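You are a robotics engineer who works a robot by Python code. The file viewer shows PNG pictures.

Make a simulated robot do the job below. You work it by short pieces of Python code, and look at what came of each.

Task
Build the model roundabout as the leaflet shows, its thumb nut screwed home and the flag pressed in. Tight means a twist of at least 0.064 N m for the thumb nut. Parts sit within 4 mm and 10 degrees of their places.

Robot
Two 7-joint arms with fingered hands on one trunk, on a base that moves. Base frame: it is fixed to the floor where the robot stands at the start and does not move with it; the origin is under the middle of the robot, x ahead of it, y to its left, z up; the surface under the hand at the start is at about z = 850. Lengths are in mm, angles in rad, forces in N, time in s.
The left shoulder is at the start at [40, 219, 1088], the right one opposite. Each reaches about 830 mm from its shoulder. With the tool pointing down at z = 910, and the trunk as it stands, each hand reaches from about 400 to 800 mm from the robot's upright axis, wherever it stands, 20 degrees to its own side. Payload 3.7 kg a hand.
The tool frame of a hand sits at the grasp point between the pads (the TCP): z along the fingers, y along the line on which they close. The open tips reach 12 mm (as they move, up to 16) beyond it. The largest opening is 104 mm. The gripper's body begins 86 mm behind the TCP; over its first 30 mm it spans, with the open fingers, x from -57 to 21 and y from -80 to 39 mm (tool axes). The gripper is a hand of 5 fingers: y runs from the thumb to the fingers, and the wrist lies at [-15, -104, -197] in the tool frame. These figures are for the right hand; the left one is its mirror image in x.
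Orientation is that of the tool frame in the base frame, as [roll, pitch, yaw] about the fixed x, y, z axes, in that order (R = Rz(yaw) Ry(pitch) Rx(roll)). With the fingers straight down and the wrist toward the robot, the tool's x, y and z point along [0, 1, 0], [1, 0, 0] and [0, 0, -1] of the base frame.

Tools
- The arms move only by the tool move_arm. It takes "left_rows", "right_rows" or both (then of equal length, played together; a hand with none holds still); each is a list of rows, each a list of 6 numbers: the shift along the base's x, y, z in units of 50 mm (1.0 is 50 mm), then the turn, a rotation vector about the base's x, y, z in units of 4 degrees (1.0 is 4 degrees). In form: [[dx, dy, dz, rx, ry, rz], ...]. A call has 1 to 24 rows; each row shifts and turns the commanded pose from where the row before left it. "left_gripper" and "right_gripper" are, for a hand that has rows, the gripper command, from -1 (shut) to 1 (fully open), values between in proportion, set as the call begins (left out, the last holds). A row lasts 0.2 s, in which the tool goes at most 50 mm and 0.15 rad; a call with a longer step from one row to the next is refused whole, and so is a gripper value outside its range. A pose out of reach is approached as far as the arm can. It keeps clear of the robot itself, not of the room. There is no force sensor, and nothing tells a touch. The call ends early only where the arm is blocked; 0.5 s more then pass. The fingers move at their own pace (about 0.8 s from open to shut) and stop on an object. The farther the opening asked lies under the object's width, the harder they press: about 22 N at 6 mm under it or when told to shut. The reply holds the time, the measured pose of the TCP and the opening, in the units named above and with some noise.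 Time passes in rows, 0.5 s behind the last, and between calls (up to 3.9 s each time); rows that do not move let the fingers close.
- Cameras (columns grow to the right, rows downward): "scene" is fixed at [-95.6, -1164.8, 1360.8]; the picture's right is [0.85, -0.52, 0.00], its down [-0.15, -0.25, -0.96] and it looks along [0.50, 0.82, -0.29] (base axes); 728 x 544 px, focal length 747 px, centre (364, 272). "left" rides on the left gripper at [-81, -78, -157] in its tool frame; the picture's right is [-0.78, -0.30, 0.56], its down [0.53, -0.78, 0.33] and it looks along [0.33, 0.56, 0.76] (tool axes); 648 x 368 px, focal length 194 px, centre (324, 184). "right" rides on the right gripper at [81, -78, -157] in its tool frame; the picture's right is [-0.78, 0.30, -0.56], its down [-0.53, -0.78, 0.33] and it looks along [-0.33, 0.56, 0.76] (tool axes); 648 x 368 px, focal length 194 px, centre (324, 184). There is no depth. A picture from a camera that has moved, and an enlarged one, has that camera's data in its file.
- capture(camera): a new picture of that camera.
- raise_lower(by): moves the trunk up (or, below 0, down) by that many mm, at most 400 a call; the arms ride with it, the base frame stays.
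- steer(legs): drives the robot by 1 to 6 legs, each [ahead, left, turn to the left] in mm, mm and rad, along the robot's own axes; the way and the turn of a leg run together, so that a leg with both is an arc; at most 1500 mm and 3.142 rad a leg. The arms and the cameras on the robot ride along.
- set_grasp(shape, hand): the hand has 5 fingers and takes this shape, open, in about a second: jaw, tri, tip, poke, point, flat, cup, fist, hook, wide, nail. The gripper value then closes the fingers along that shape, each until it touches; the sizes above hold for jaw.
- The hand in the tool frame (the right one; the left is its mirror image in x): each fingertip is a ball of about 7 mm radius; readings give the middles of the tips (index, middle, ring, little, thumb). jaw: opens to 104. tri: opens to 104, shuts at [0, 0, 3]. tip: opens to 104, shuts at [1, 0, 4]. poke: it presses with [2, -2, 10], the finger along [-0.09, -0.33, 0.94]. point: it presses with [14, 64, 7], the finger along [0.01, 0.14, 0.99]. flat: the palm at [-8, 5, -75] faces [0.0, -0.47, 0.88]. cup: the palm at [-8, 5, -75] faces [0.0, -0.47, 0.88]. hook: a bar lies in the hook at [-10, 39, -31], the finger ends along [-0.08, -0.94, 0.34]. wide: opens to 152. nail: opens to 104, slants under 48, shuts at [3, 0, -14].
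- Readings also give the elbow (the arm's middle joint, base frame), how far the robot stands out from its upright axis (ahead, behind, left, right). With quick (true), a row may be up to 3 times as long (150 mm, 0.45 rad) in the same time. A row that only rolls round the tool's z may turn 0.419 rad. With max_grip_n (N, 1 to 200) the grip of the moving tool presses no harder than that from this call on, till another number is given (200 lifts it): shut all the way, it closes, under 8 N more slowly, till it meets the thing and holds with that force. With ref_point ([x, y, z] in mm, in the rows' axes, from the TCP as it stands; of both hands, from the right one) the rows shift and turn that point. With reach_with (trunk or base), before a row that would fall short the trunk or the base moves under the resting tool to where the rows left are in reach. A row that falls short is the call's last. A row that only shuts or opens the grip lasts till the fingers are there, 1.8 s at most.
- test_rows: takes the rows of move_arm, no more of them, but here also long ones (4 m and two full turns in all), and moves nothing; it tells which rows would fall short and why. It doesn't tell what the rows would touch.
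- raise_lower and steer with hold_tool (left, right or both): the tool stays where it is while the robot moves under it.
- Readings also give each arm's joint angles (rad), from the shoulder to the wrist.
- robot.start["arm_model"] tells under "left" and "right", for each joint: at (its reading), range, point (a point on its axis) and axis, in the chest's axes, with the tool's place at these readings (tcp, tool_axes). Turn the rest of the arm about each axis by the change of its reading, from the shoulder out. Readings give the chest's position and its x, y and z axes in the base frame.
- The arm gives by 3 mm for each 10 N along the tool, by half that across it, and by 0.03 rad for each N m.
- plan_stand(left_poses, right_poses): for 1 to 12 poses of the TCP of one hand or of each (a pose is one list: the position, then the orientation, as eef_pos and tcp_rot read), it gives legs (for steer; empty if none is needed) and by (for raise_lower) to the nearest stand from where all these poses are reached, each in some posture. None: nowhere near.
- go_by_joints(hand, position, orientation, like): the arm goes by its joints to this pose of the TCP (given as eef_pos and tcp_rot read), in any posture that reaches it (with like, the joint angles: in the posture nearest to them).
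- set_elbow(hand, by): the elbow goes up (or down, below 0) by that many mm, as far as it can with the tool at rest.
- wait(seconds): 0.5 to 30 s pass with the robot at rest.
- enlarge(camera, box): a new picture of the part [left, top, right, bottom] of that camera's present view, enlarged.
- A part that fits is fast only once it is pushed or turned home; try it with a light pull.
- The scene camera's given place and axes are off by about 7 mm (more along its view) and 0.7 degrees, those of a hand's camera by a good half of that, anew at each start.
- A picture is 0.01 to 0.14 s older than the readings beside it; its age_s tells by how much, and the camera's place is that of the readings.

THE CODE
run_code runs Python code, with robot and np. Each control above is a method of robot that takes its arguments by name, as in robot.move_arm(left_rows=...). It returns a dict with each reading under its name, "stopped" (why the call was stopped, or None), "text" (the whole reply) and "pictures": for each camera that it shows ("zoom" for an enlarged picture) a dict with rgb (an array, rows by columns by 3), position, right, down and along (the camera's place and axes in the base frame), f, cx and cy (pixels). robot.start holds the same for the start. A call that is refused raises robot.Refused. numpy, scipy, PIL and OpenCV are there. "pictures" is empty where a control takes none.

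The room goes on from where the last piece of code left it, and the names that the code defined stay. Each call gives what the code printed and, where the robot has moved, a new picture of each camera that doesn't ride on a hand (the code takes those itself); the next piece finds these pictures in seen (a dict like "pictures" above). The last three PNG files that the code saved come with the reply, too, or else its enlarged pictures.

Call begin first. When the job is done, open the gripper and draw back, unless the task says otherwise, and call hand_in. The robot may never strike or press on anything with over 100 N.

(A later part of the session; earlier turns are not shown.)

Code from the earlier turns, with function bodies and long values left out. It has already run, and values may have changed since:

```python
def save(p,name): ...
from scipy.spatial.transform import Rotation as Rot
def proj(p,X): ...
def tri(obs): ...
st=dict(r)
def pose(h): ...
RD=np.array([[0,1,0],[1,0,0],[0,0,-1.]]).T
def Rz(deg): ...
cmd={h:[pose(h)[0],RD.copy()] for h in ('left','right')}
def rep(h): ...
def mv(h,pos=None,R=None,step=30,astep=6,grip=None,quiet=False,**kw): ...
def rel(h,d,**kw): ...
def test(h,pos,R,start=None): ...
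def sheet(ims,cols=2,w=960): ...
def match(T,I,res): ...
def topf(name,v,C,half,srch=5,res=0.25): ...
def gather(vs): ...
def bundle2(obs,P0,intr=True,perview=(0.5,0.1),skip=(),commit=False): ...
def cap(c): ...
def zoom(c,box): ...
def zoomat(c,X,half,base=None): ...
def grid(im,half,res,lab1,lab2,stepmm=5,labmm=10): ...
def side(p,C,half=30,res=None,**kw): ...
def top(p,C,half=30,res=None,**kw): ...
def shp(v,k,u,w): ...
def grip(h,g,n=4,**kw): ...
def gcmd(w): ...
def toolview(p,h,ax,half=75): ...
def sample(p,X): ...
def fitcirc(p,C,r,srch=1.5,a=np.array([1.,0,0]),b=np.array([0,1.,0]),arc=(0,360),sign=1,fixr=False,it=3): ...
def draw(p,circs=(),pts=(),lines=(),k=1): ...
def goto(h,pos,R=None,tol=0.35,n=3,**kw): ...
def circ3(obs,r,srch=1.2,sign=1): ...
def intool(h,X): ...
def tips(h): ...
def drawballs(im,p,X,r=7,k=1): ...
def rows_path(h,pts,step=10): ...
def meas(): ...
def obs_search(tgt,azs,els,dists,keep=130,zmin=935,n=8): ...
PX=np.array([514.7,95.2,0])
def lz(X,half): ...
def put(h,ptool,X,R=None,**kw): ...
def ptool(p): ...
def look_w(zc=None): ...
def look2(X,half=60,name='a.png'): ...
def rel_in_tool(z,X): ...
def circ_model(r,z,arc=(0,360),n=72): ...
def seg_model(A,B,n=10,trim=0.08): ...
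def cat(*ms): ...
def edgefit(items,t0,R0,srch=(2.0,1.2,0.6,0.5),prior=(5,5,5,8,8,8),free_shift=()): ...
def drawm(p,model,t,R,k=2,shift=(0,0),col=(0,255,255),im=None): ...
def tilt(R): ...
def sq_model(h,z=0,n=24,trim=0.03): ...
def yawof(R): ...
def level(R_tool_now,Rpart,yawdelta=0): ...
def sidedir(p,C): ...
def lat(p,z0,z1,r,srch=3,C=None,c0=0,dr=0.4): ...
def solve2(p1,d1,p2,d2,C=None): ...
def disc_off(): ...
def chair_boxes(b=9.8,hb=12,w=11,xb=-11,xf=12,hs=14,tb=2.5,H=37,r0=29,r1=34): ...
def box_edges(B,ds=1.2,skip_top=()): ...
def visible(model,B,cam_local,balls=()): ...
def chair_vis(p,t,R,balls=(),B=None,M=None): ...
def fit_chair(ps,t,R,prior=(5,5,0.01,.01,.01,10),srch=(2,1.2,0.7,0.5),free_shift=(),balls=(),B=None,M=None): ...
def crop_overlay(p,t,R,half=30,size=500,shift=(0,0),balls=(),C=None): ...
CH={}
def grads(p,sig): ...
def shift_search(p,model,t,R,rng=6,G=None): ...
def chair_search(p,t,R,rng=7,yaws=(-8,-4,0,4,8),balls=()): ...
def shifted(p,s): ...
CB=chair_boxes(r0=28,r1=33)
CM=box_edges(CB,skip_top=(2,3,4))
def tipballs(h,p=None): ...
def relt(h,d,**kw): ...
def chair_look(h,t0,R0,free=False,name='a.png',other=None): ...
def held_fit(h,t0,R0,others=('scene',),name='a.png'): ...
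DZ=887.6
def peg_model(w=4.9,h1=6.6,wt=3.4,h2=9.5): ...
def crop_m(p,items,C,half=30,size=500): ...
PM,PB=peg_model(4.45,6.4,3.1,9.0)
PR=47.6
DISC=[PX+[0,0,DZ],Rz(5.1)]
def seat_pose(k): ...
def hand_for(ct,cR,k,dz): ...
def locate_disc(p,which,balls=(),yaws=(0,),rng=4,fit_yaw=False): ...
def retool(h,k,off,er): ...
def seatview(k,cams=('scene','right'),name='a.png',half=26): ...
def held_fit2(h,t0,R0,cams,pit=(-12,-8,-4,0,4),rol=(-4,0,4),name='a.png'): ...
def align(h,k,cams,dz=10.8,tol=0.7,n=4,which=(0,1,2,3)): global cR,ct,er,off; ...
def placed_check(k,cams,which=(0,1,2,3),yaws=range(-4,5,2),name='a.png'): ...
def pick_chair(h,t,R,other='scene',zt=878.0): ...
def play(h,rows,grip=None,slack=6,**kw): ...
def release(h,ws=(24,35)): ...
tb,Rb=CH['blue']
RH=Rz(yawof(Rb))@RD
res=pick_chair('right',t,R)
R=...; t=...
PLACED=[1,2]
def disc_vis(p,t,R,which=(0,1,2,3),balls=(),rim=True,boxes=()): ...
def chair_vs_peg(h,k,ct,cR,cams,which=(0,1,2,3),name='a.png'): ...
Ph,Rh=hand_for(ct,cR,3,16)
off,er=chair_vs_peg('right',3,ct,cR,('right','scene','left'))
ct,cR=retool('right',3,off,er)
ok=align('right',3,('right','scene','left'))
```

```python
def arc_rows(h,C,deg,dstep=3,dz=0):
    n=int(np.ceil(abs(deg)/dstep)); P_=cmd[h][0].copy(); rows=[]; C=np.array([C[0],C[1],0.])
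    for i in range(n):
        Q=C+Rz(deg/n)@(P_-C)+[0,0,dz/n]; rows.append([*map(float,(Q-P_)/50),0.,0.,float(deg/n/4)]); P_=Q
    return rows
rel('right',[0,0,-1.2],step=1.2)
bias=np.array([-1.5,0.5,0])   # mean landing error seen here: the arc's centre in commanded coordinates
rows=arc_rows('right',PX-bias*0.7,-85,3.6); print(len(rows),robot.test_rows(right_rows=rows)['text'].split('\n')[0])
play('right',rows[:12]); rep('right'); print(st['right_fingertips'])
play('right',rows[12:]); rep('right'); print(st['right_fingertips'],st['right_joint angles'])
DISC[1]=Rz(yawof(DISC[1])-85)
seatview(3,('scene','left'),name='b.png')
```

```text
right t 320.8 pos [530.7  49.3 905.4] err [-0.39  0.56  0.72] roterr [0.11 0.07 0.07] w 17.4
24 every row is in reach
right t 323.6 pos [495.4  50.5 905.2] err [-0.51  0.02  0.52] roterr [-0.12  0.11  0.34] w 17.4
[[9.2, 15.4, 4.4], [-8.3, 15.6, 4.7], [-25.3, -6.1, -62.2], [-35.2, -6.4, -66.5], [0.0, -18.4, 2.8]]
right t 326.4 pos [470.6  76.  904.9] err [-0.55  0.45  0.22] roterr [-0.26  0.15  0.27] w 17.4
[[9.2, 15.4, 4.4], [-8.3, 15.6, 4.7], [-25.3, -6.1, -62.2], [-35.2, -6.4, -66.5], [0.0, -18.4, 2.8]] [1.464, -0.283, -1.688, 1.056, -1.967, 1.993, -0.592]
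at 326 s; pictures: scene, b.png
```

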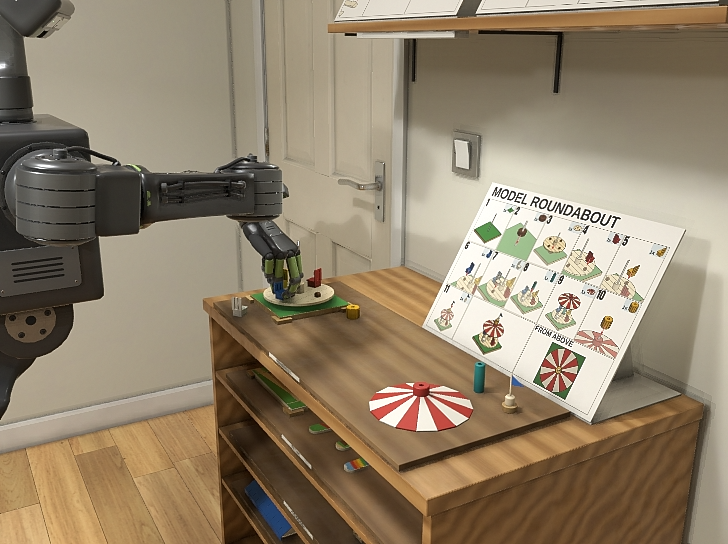

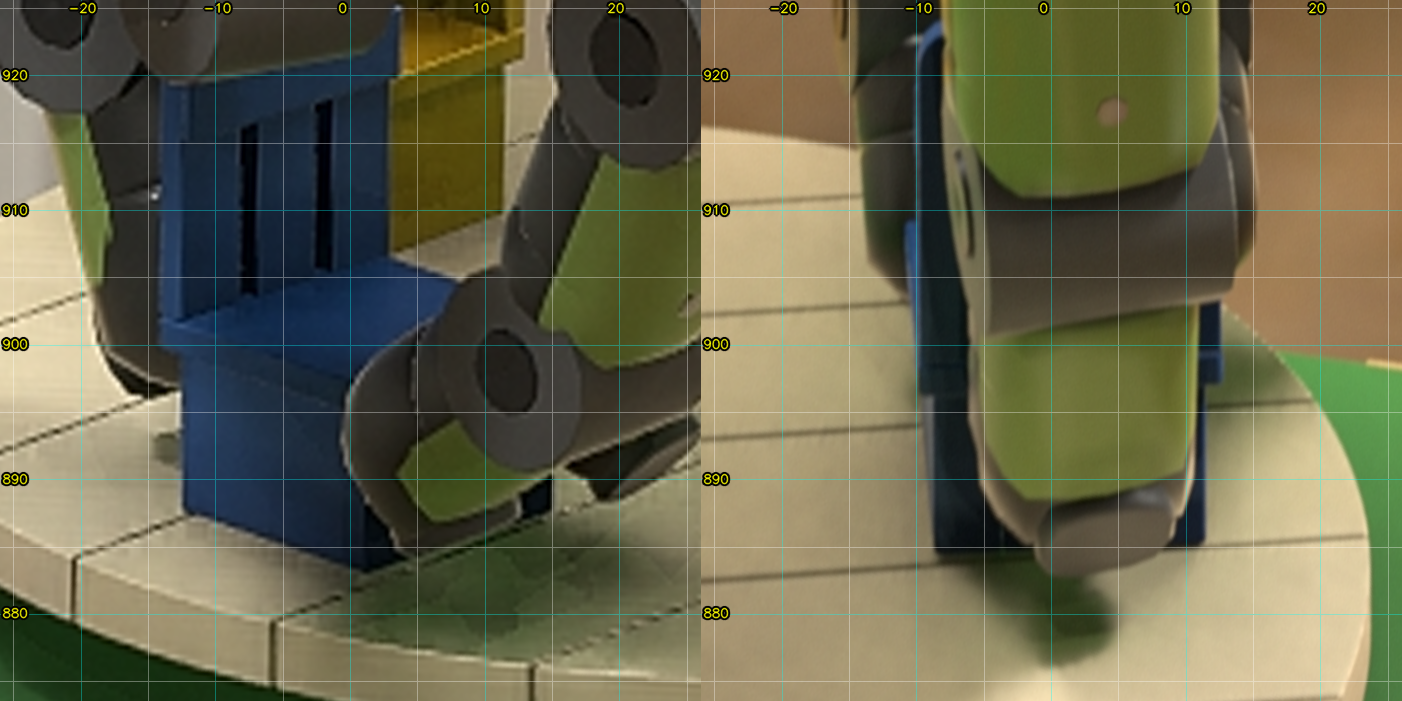

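```python
release('right')
rel('right',[0,0,48],step=8)
mv('right',[460,0,975],step=20); mv('right',[440,-10,1000],Rz(10)@RD)
placed_check(3,('scene','left','right'),which=(0,)); PLACED=[1,2,3]
ps=[zoomat(c,[392,115,878],35) for c in ('right','scene')]
best=max([chair_search(ps[0],[x,y,860.5],Rz(30),rng=8,yaws=(-9,-6,-3,0,3,6,9)) for x,y in ((392,115),(386,112))],key=lambda b:b[2])
tw,Rw,q,_=fit_chair([ps[0]],best[0],best[1],srch=(0.8,0.5)); print(tw,yawof(Rw),best[2],q)
save({'rgb':np.hstack([crop_overlay(p_,tw,Rw,size=600) for p_ in ps])},'b.png')
```

```text
32.0 [[8.5, 24.2, 4.0], [-7.9, 25.2, 3.2], [-23.7, -6.4, -56.2], [-36.1, -7.4, -62.0], [0.5, -26.3, 2.7]]
right t 329.9 pos [469.8  74.9 952.9] err [-1.35 -0.65  0.22] roterr [-0.18  0.11  0.56] w 32.0
right t 331.2 pos [458.6  -1.9 976.4] err [-1.4 -1.9  1.4] roterr [ 0.13 -0.09 -0.01] w 32.0
right t 334.5 pos [ 438.9   -9.3 1001.3] err [-1.1  0.7  1.3] roterr [-0.15 -0.12  0.04] w 32.0
   scene -66.74 0.79
   left -67.54 0.49
   right -67.2 0.43
disc yaw -67.2 chair - seat [-0.4   0.31  0.24] [ 0.21  0.16 -2.11] 0.87
[387.21 107.67 860.5 ] 31.195628410356267 1.9704127311706543 0.5435435435435435
at 334 s; pictures: scene, a.png, b.png
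```

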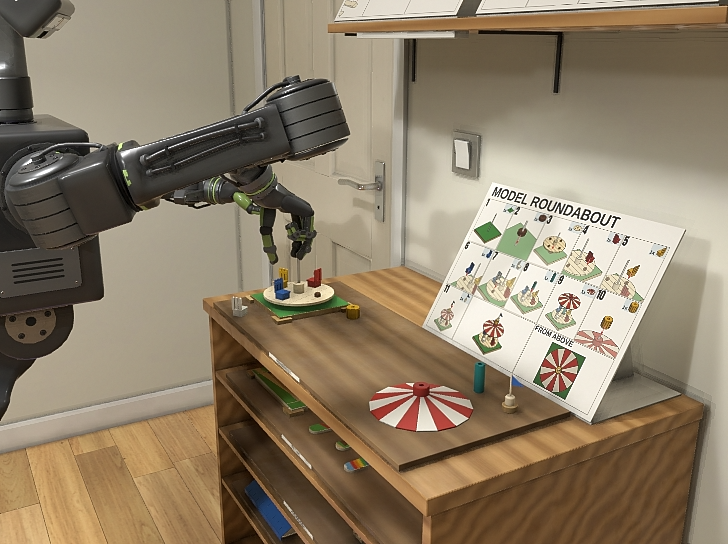

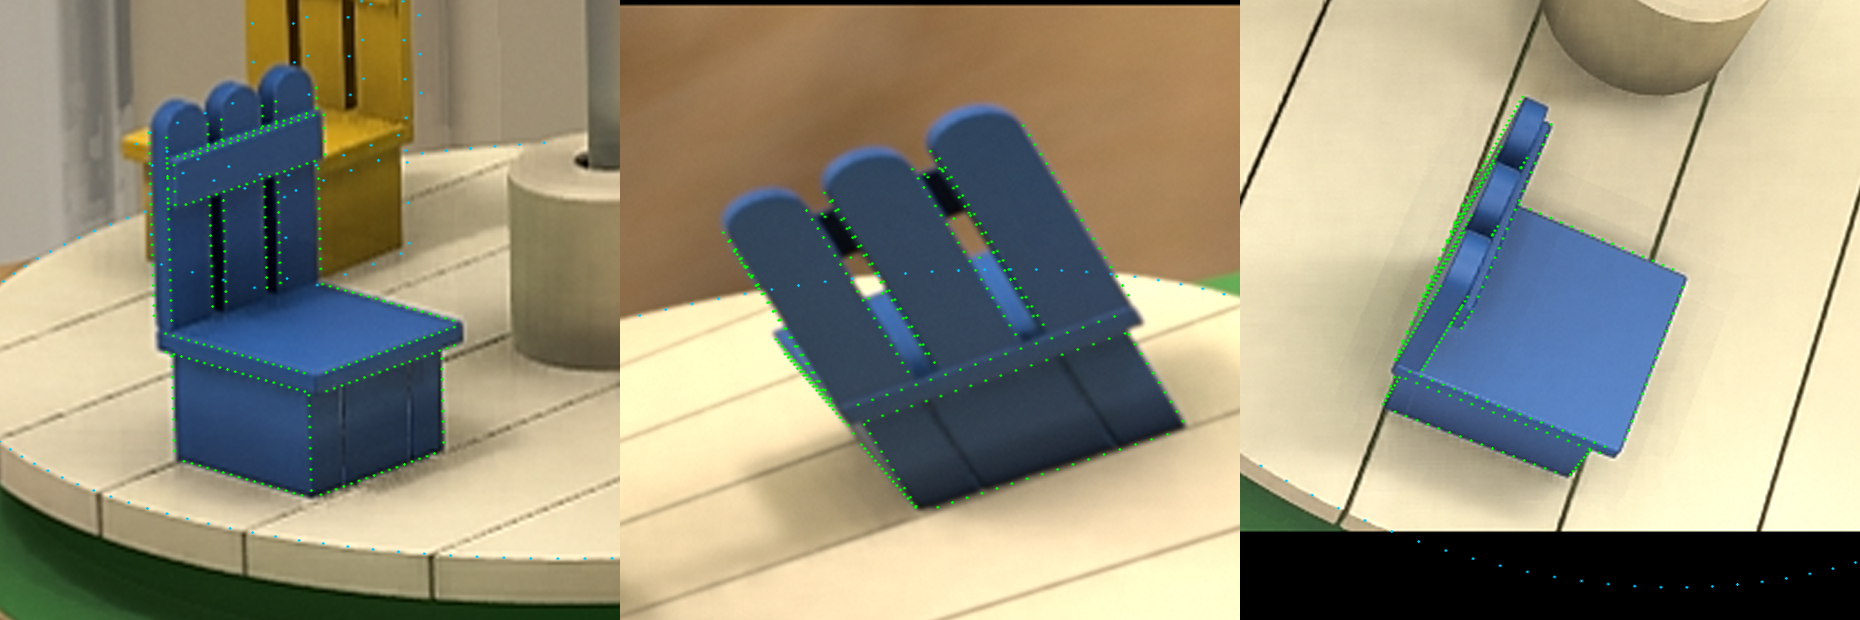

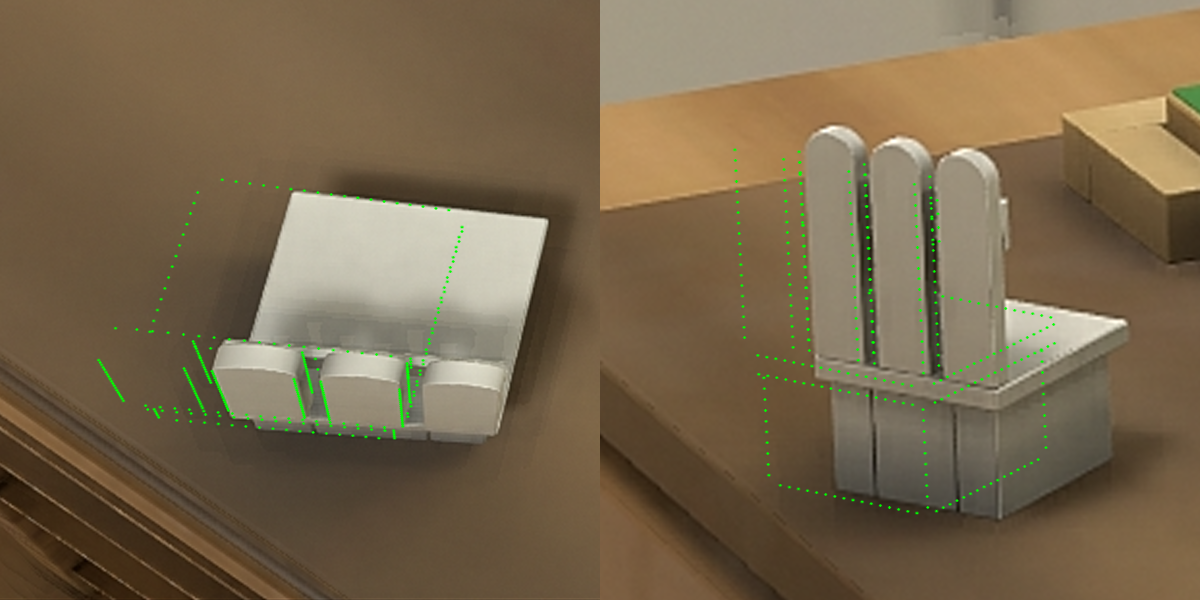

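```python
tw,Rw,v=chair_search(ps[0],[391.5,100.5,860.5],Rz(31),rng=5,yaws=(-4,-2,0,2,4)); tw,Rw,q,_=fit_chair([ps[0]],tw,Rw,srch=(0.8,0.5)); print(tw,yawof(Rw),v,q)
assert q>0.75
RH=Rz(yawof(Rw))@RD
print(test('right',[tw[0],tw[1],1000],RH).split('\n')[0],test('right',[tw[0],tw[1],878],RH).split('\n')[0])
mv('right',[400,0,1010],RH); mv('right',[tw[0],tw[1],1000],RH); mv('right',[tw[0],tw[1],925],RH,step=15); print(st['right_elbow'],st['right_joint angles'])
t,R,p=chair_look('right',tw,Rw,other='scene')
```

```text
[391.29 101.18 860.5 ] 32.99493917320811 4.0334601402282715 0.8035714285714286
every row is in reach every row is in reach
right t 335.8 pos [ 399.3   -1.1 1011.4] err [-0.7 -1.1  1.4] roterr [-0.11 -0.03  0.42] w 32.0
right t 337.0 pos [ 391.8  102.9 1001.7] err [0.51 1.72 1.7 ] roterr [-0.16  0.14  0.25] w 32.1
right t 338.5 pos [390.9 103.2 925.8] err [-0.39  2.02  0.8 ] roterr [-0.    0.11  0.31] w 32.1
[353.7, -244.7, 1220.4] [1.731, 0.136, -1.887, 1.97, -2.224, 1.1, -1.641]
chair [392.92 101.5  860.5 ] yaw 32.7 score 3.4 0.89 in tool [-1.51  1.37 67.99] tips [8.5, 24.2, 4.0] [-7.9, 25.2, 3.2] [0.5, -26.3, 2.7]
at 338 s; pictures: scene, a.png
```

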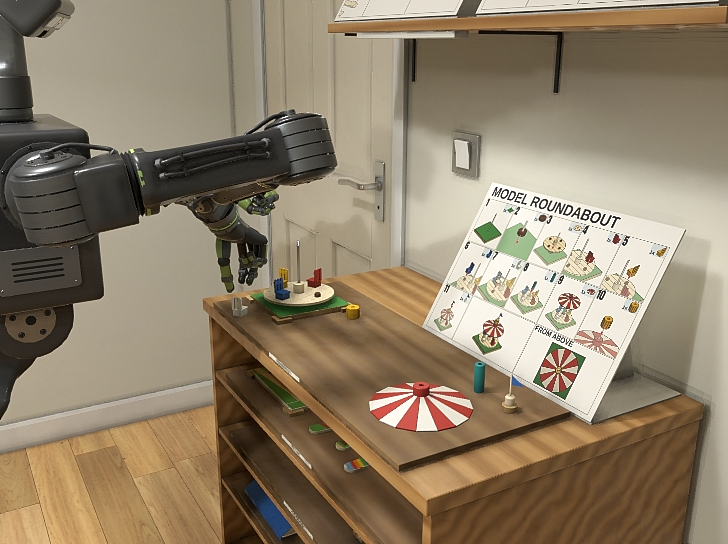

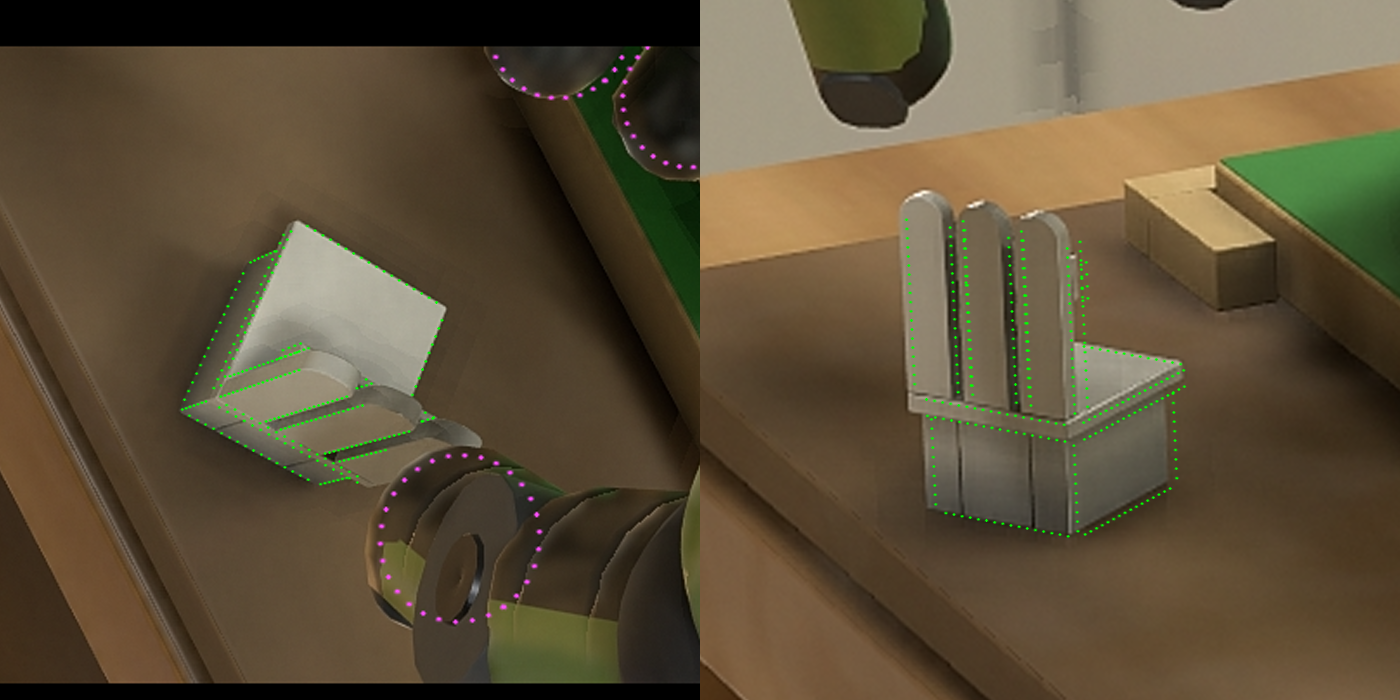

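```python
res=pick_chair('right',t,R)
if res:
    t,R=res
    grip('right',-1,1,max_grip_n=4); grip('right',-1,3); print(st['right_grip_width'],st['right_fingertips'])
    rel('right',[0,0,40],step=8)
    ct,cR=held_fit2('right',t+[0,0,40],R,('scene','right'),pit=(-4,0,4),name='b.png')
```

```text
chair [391.82 100.44 860.5 ] yaw 33.3 score 3.11 0.99 in tool [ 0.08  1.12 32.37] tips [8.5, 24.2, 4.0] [-7.9, 25.2, 3.2] [0.5, -26.3, 2.7]
chair [391.33 102.05 860.5 ] yaw 33.2 score 2.9 0.98 in tool [ 0.93 -0.25 20.46] tips [8.5, 24.2, 4.0] [-7.9, 25.2, 3.2] [0.5, -26.3, 2.7]
chair [392.16 101.22 860.5 ] yaw 33.3 score 2.8 0.95 in tool [ 0.72 -0.26 17.84] tips [8.5, 24.2, 4.0] [-7.9, 25.2, 3.2] [0.5, -26.3, 2.7]
17.7 [[9.0, 15.9, 4.4], [-8.3, 17.0, 3.4], [-24.8, -6.0, -62.0], [-36.7, -7.6, -68.0], [0.1, -16.8, 3.5]]
right t 345.4 pos [392.8 101.5 917.7] err [-0.51  0.45  1.54] roterr [-0.1   0.05  0.25] w 17.7
search 0 0 [0.87, 0.87] held chair [390.79 101.24 900.08] yaw 35.5 tilt [-1.51  1.31] q 0.83 in tool [ 0.91 -1.79 17.62]
at 345 s; pictures: scene, a.png, b.png
```

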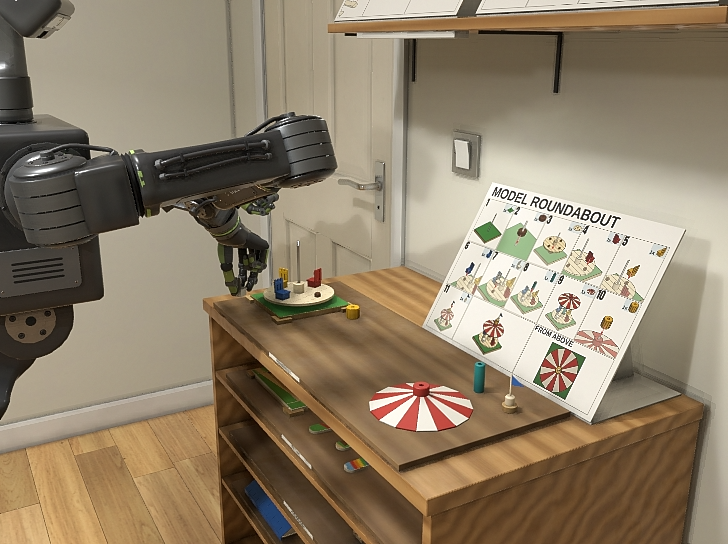

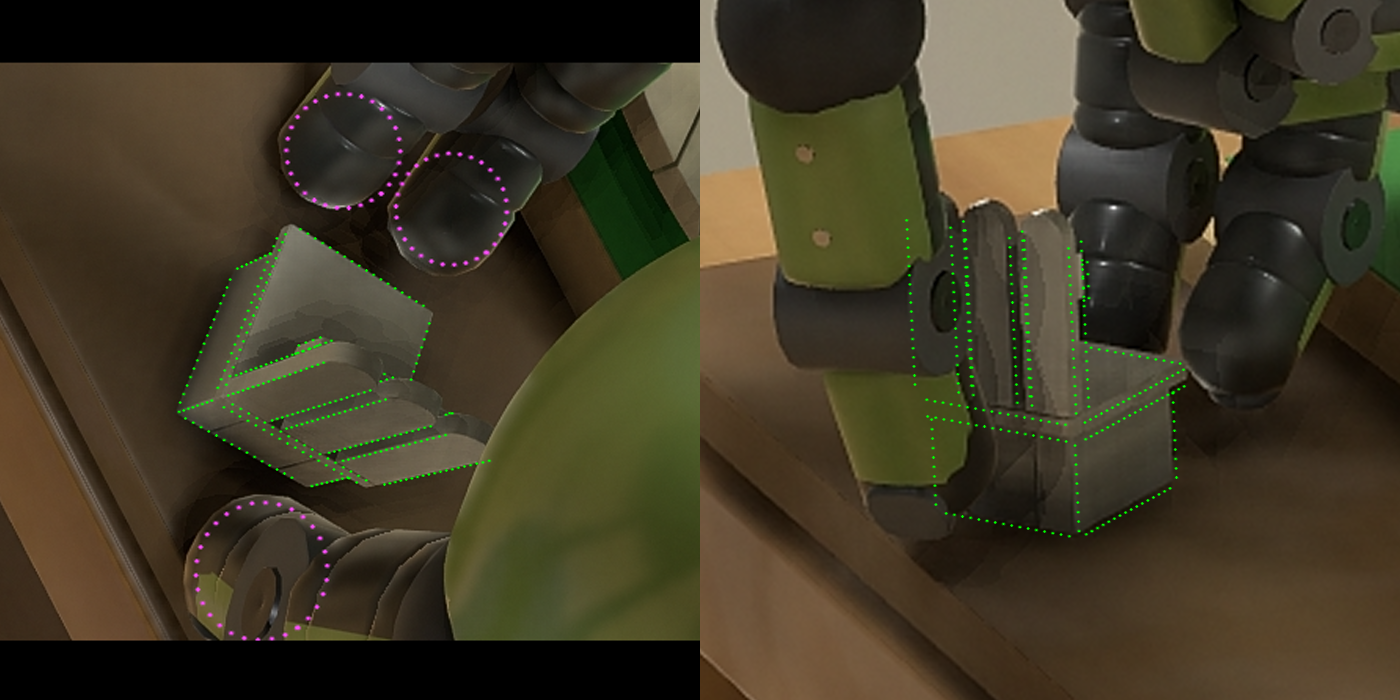

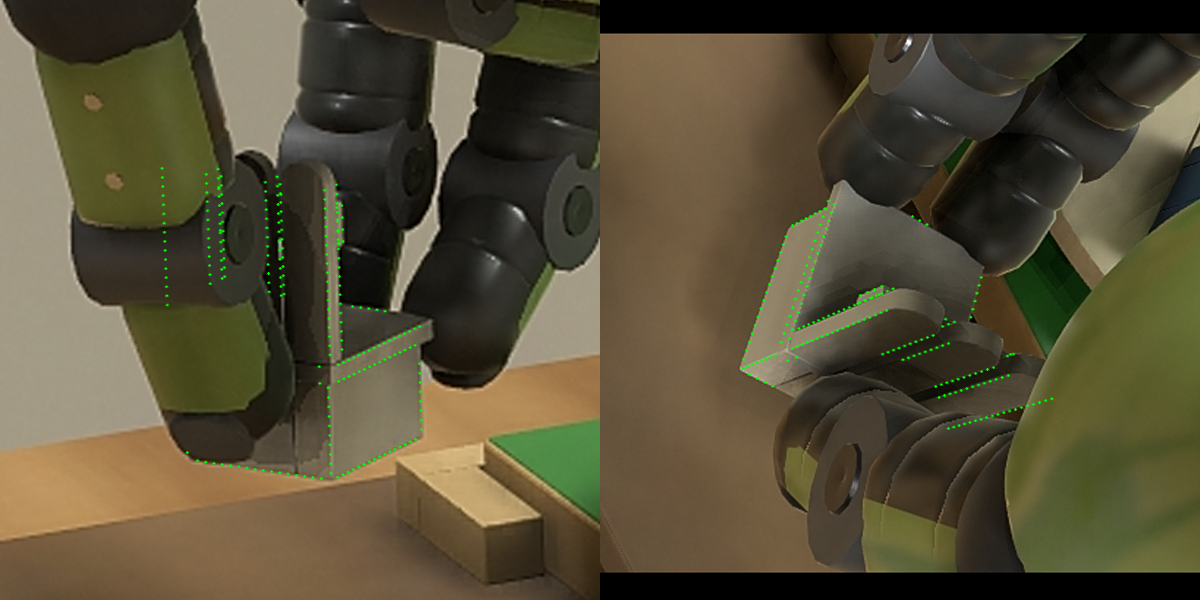

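```python
Ph,Rh=hand_for(ct,cR,0,16); print(Ph,Rot.from_matrix(Rh@RD.T).as_rotvec(degrees=True))
mv('right',[395,100,975],step=20); mv('right',[410,10,975],step=25); mv('right',[Ph[0]+5,Ph[1]-35,975],Rh,step=25); mv('right',Ph+[0,0,45],step=15); mv('right',Ph+[0,0,10],step=10); mv('right',Ph,step=5); print(st['right_joint angles'],st['right_fingertips'])
off,er=chair_vs_peg('right',0,ct,cR,('right','scene','left'),name='b.png'); ct,cR=retool('right',0,off,er)
assert np.linalg.norm(off[:2])<5
ok=align('right',0,('right','scene','left')); print(ok)
```

```text
[534.67  50.76 921.26] [ 0.81 -1.73 20.53]
right t 346.5 pos [394.1 100.7 977.2] err [-0.9  0.7  2.2] roterr [-0.1   0.05  0.25] w 17.6
right t 347.8 pos [409.6  10.  976.1] err [-0.4 -0.   1.1] roterr [-0.    0.11  0.31] w 16.4
right t 349.4 pos [540.   16.2 975.7] err [0.33 0.44 0.7 ] roterr [0.03 0.16 0.39] w 16.4
right t 350.5 pos [534.1  52.8 968.2] err [-0.57  2.04  1.94] roterr [ 0.08  0.18 -0.07] w 16.4
right t 351.7 pos [534.6  50.7 932.9] err [-0.07 -0.06  1.64] roterr [-0.02  0.14 -0.07] w 16.4
right t 352.6 pos [534.3  52.3 921.5] err [-0.37  1.54  0.24] roterr [ 0.08  0.18 -0.07] w 18.8
[1.689, 0.227, -1.911, 1.607, -2.15, 0.955, -1.829] [[8.3, 15.1, 3.8], [-8.9, 17.6, 2.4], [-24.3, -6.1, -62.8], [-36.7, -7.6, -68.0], [-0.4, -18.8, 3.2]]
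   right disc yaw -67.45 q 0.5 shift px -5.2 2.3
   scene disc yaw -67.76 q 0.76 shift px 0.8 -0.4
   left disc yaw -66.76 q 0.46 shift px -1.6 -3.6
chair - seat [ 0.01 -0.42 16.78] rot [-0.08 -2.22 -0.08] q 0.62 tri [1.93, 1.9, 3.1]
   right disc yaw -67.13 q 0.47 shift px 1.5 0.7
   scene disc yaw -67.83 q 0.75 shift px 0.8 -0.4
   left disc yaw -66.73 q 0.46 shift px -1.7 -3.5
chair - seat [ 0.19 -0.26 12.85] rot [-0.06 -1.24  0.44] q 0.81 tri [0.18, 0.1, 0.24]
True
at 354 s; pictures: scene, b.png, a.png
```

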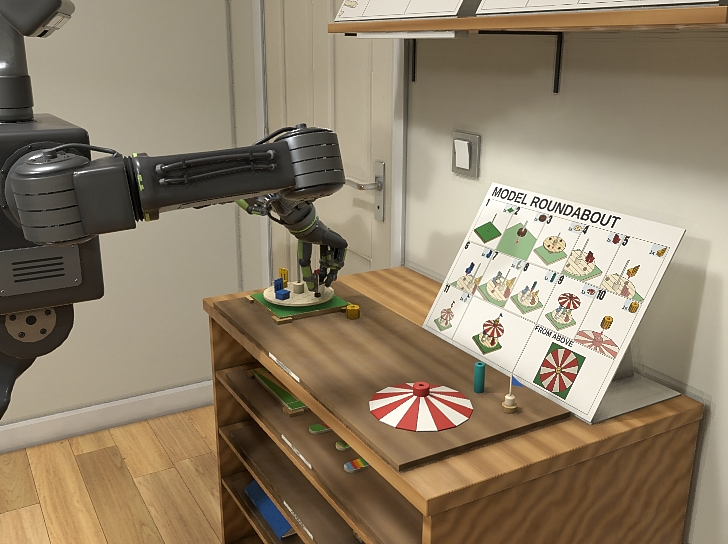

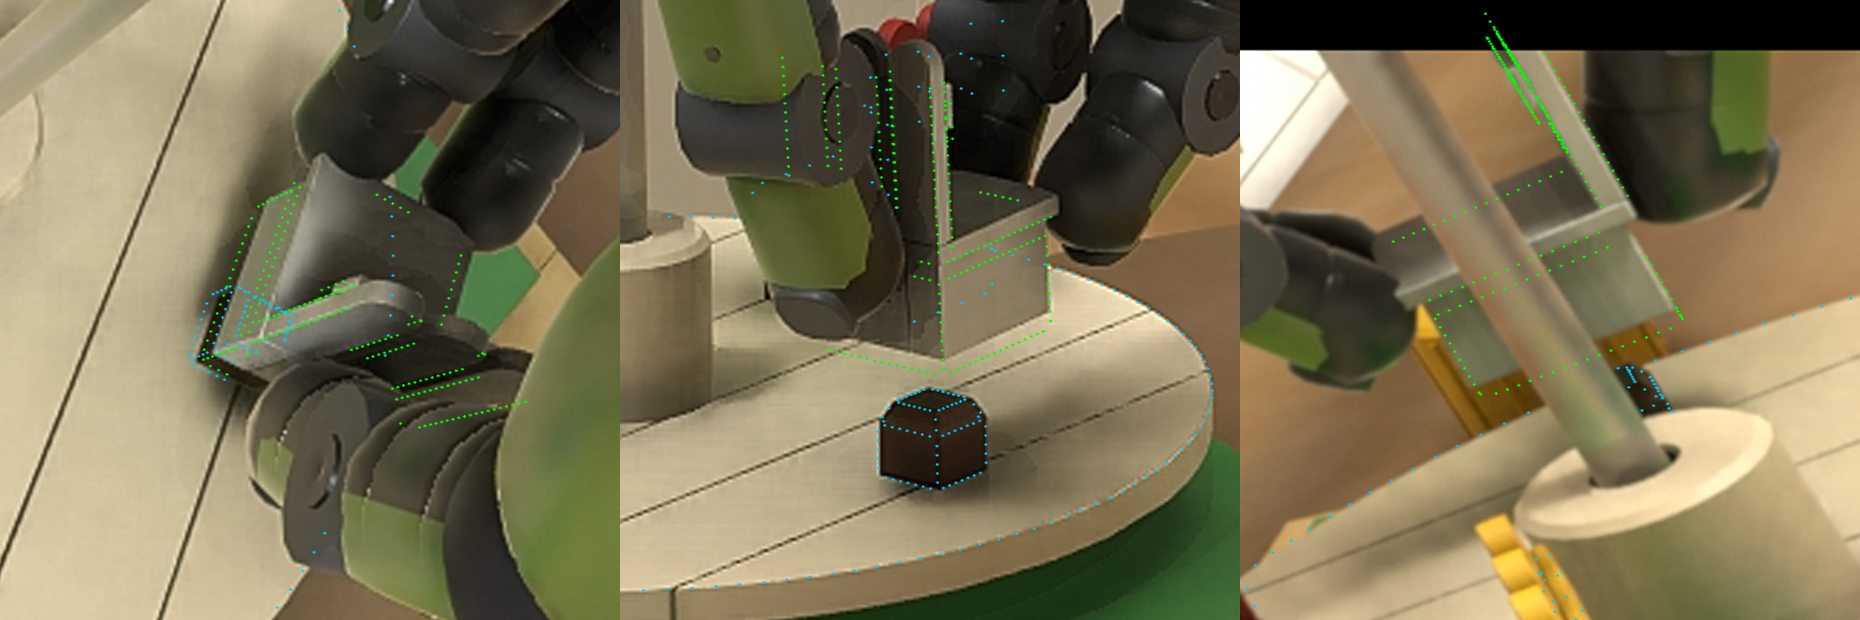

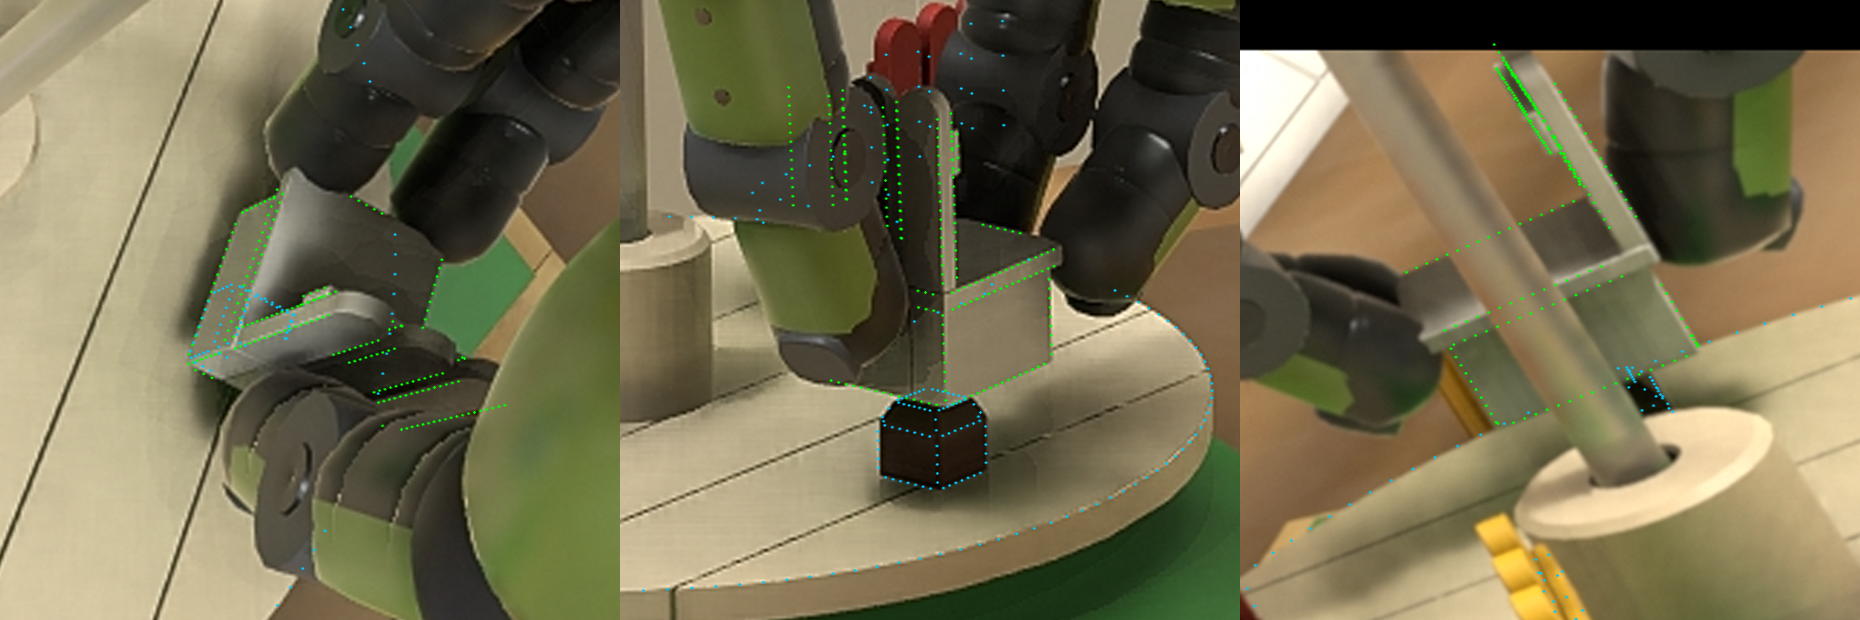

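```python
rel('right',[0,0,2.5-off[2]],step=1.2); print(st['right_fingertips'])
seatview(0,('scene','left'),name='b.png')
rows=arc_rows('right',PX,-114,4.8); print(robot.test_rows(right_rows=rows)['text'].split('\n')[0])
```

```text
right t 355.7 pos [535.5  51.4 906.3] err [0.38 0.4  1.4 ] roterr [-0.   -0.16  0.01] w 17.0
[[9.3, 16.0, 4.0], [-8.8, 16.9, 3.6], [-24.3, -6.1, -62.8], [-36.7, -7.6, -68.0], [-1.2, -18.5, 3.8]]
right hand would fall short: row 23, 24 (row 23: joint 2, 6 at its end (1 is at the shoulder); short by 3.0 mm and 0.035 rad; no clear posture reaches the last pose from here; it does with the base 100.0 mm ahead and 0.0 to the left; it does with the tool turned by [0.262, -0.017, 0.0] rad about the base axes; with reach_with the robot looks for a place from which the rows are in reach)
at 356 s; pictures: scene, b.png
```

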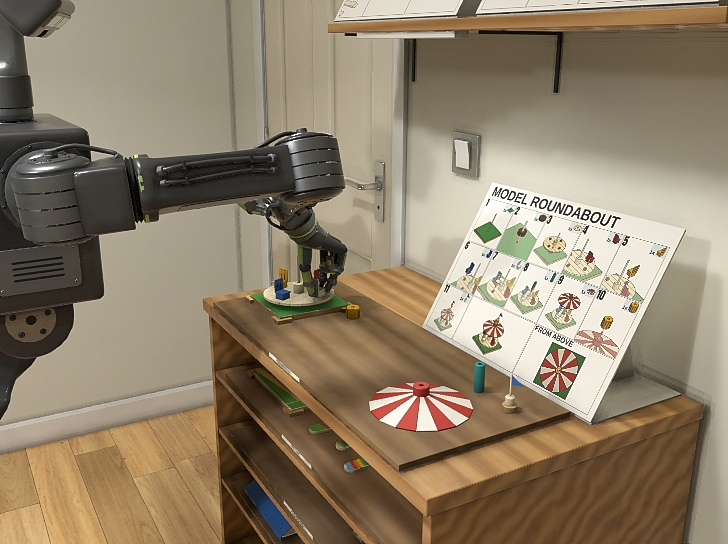

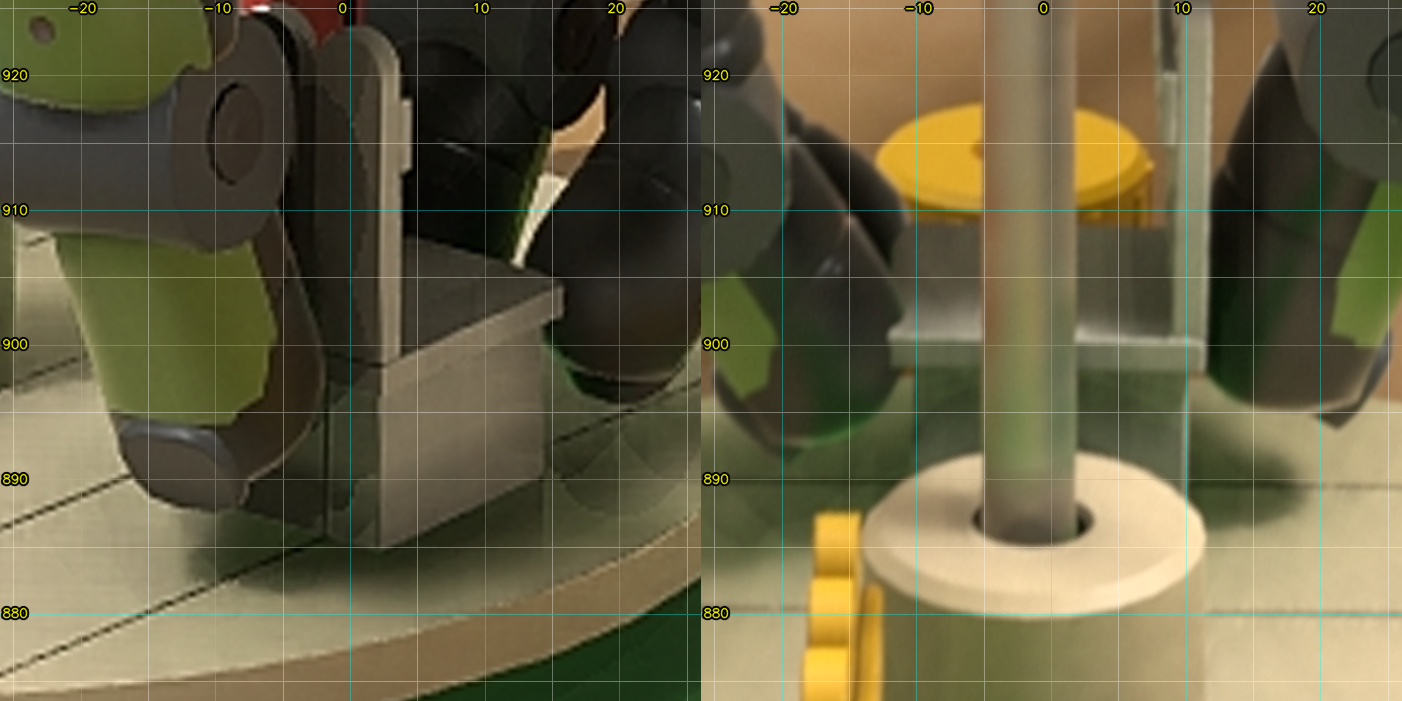

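```python
rel('right',[0,0,-1.2],step=1.2)
rows=arc_rows('right',PX,-76,3.3)
play('right',rows); rep('right'); print(st['right_fingertips'])
DISC[1]=Rz(yawof(DISC[1])-76)
release('right')
rel('right',[0,0,50],step=8)
mv('right',[480,0,975],step=20); mv('right',[500,-40,990],Rz(20)@RD)
placed_check(0,('scene','left','right'),which=(),yaws=range(-4,7,2)); PLACED=[0,1,2,3]
```

```text
right t 356.4 pos [534.   51.4 904.1] err [-1.12  0.4   0.4 ] roterr [-0.   -0.16  0.01] w 17.0
right t 361.6 pos [474.6  65.3 905.2] err [-2.15  0.61  1.5 ] roterr [-0.13  0.12  0.09] w 16.4
[[8.9, 14.0, 3.8], [-9.6, 14.7, 3.0], [-25.3, -5.1, -62.8], [-36.7, -7.6, -68.0], [0.3, -14.3, 2.4]]
35.7 [[9.3, 24.2, 3.5], [-9.2, 23.7, 4.5], [-24.6, -7.5, -54.4], [-36.6, -8.4, -61.9], [0.0, -26.3, 3.1]]
right t 365.2 pos [476.3  65.6 954.7] err [-0.45  0.91  1.  ] roterr [-0.13  0.12  0.15] w 35.7
right t 367.1 pos [480.3   1.5 975.7] err [0.3 1.5 0.7] roterr [-0.13  0.12  0.15] w 35.4
right t 370.1 pos [497.6 -40.4 991.8] err [-2.4 -0.4  1.8] roterr [-0.23  0.13  0.24] w 35.4
   scene -142.59 0.72
   left -143.08 0.51
   right -142.85 0.48
disc yaw -142.85 chair - seat [-0.29 -0.1   0.34] [ 0.46 -0.03  0.78] 0.79
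at 370 s; pictures: scene, a.png
```

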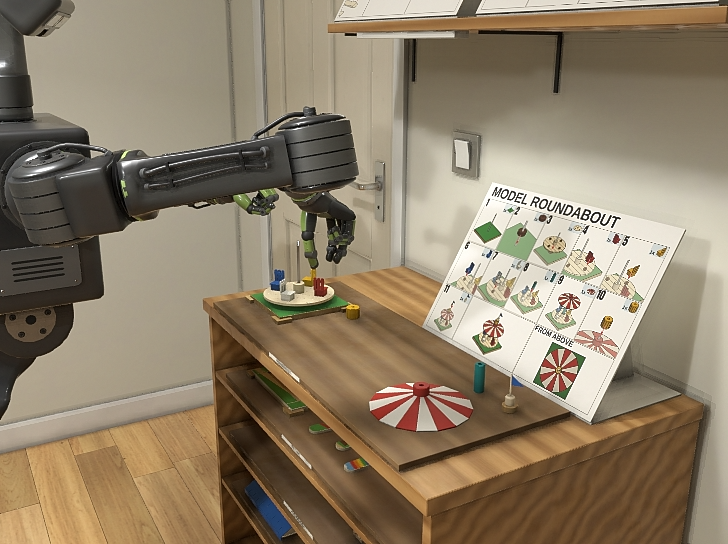

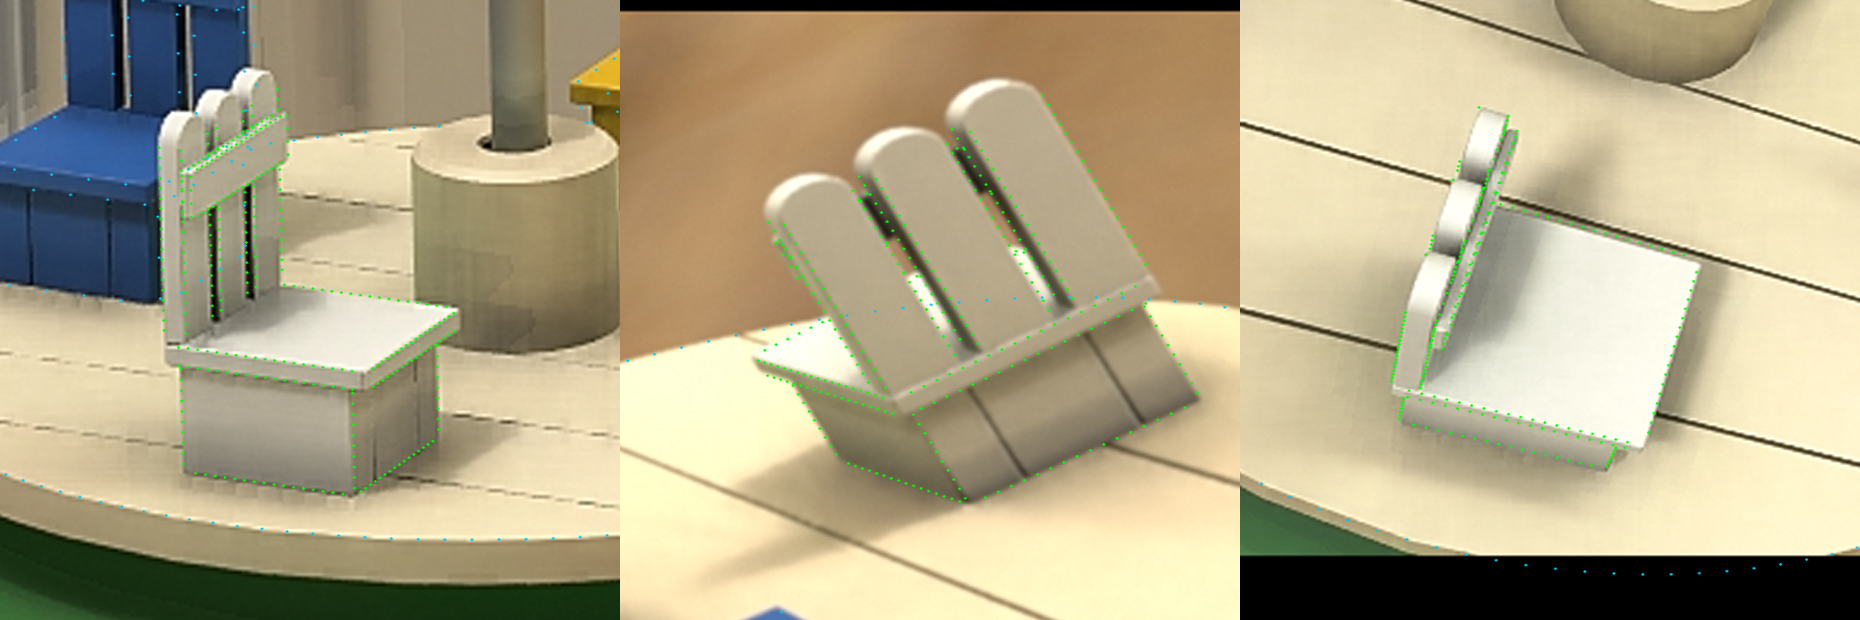

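```python
ts,Rs=seat_pose(1); RH=Rz(yawof(Rs))@RD
print(test('right',ts+[0,0,18],RH).split('\n')[0])
mv('right',ts+[5,-10,90],RH); mv('right',ts+[0.5,-0.5,60],step=10)
t,R,p=chair_look('right',ts,Rs); e=rel_in_tool(p,t)
assert np.linalg.norm(e[:2])<4
rel('right',cmd['right'][1]@np.array([0.7*(e[0]-0.3),0.7*e[1],0])*[1,1,0]+[0,0,ts[2]+17.3-cmd['right'][0][2]],step=6)
t,R,p=chair_look('right',ts,Rs); e=rel_in_tool(p,t)
assert np.linalg.norm(e[:2])<2.5
grip('right',-1,1,max_grip_n=3); grip('right',-1,2); print(st['right_fingertips'])
play('right',arc_rows('right',PX,-37.5,2.5)); rep('right')
DISC[1]=Rz(yawof(DISC[1])-37.5)
release('right')
rel('right',[0,0,50],step=8); mv('right',[510,-50,990],RD,step=20)
placed_check(1,('scene','left','right'),which=(),yaws=range(-4,7,2))
```

```text
every row is in reach
right t 371.5 pos [547.1  45.9 978. ] err [-1.35 -1.36  0.4 ] roterr [0.04 0.14 0.33] w 35.4
right t 372.8 pos [543.3  56.2 949.9] err [-0.65 -0.56  2.3 ] roterr [0.16 0.17 0.21] w 35.4
chair [544.11  57.19 887.6 ] yaw 38.9 score 3.37 0.84 in tool [-0.29  1.56 63.41] tips [9.3, 24.2, 3.5] [-9.2, 23.7, 4.5] [0.0, -26.3, 3.1]
right t 374.8 pos [543.7  57.7 906. ] err [-1.37  0.61  1.1 ] roterr [0.07 0.1  0.21] w 35.4
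chair [543.2   58.01 887.6 ] yaw 39.1 score 2.51 0.86 in tool [ 0.74  0.75 19.18] tips [9.3, 24.2, 3.5] [-9.2, 23.7, 4.5] [0.0, -26.3, 3.1]
[[8.9, 15.6, 4.2], [-9.5, 17.2, 3.9], [-25.3, -5.6, -61.4], [-35.7, -6.9, -66.0], [-0.3, -18.7, 3.2]]
right t 380.0 pos [513.8  47.1 906.4] err [-1.79  0.62  1.5 ] roterr [-0.29  0.09  0.13] w 18.2
32.5 [[7.9, 23.7, 3.4], [-9.5, 23.5, 4.6], [-25.0, -7.1, -56.4], [-36.7, -8.3, -62.1], [-0.2, -25.0, 3.7]]
right t 383.7 pos [513.4  45.6 957.3] err [-2.19 -0.88  2.4 ] roterr [-0.29  0.09  0.24] w 32.7
right t 385.5 pos [509.6 -50.5 991.2] err [-0.4 -0.5  1.2] roterr [-0.29  0.09 -0.1 ] w 32.7
   scene 175.89 0.66
   left 177.53 0.45
   right 176.04 0.32
disc yaw 176.04 chair - seat [ 0.72 -0.36  0.33] [0.12 0.1  4.78] 0.86
at 385 s; pictures: scene, a.png
```

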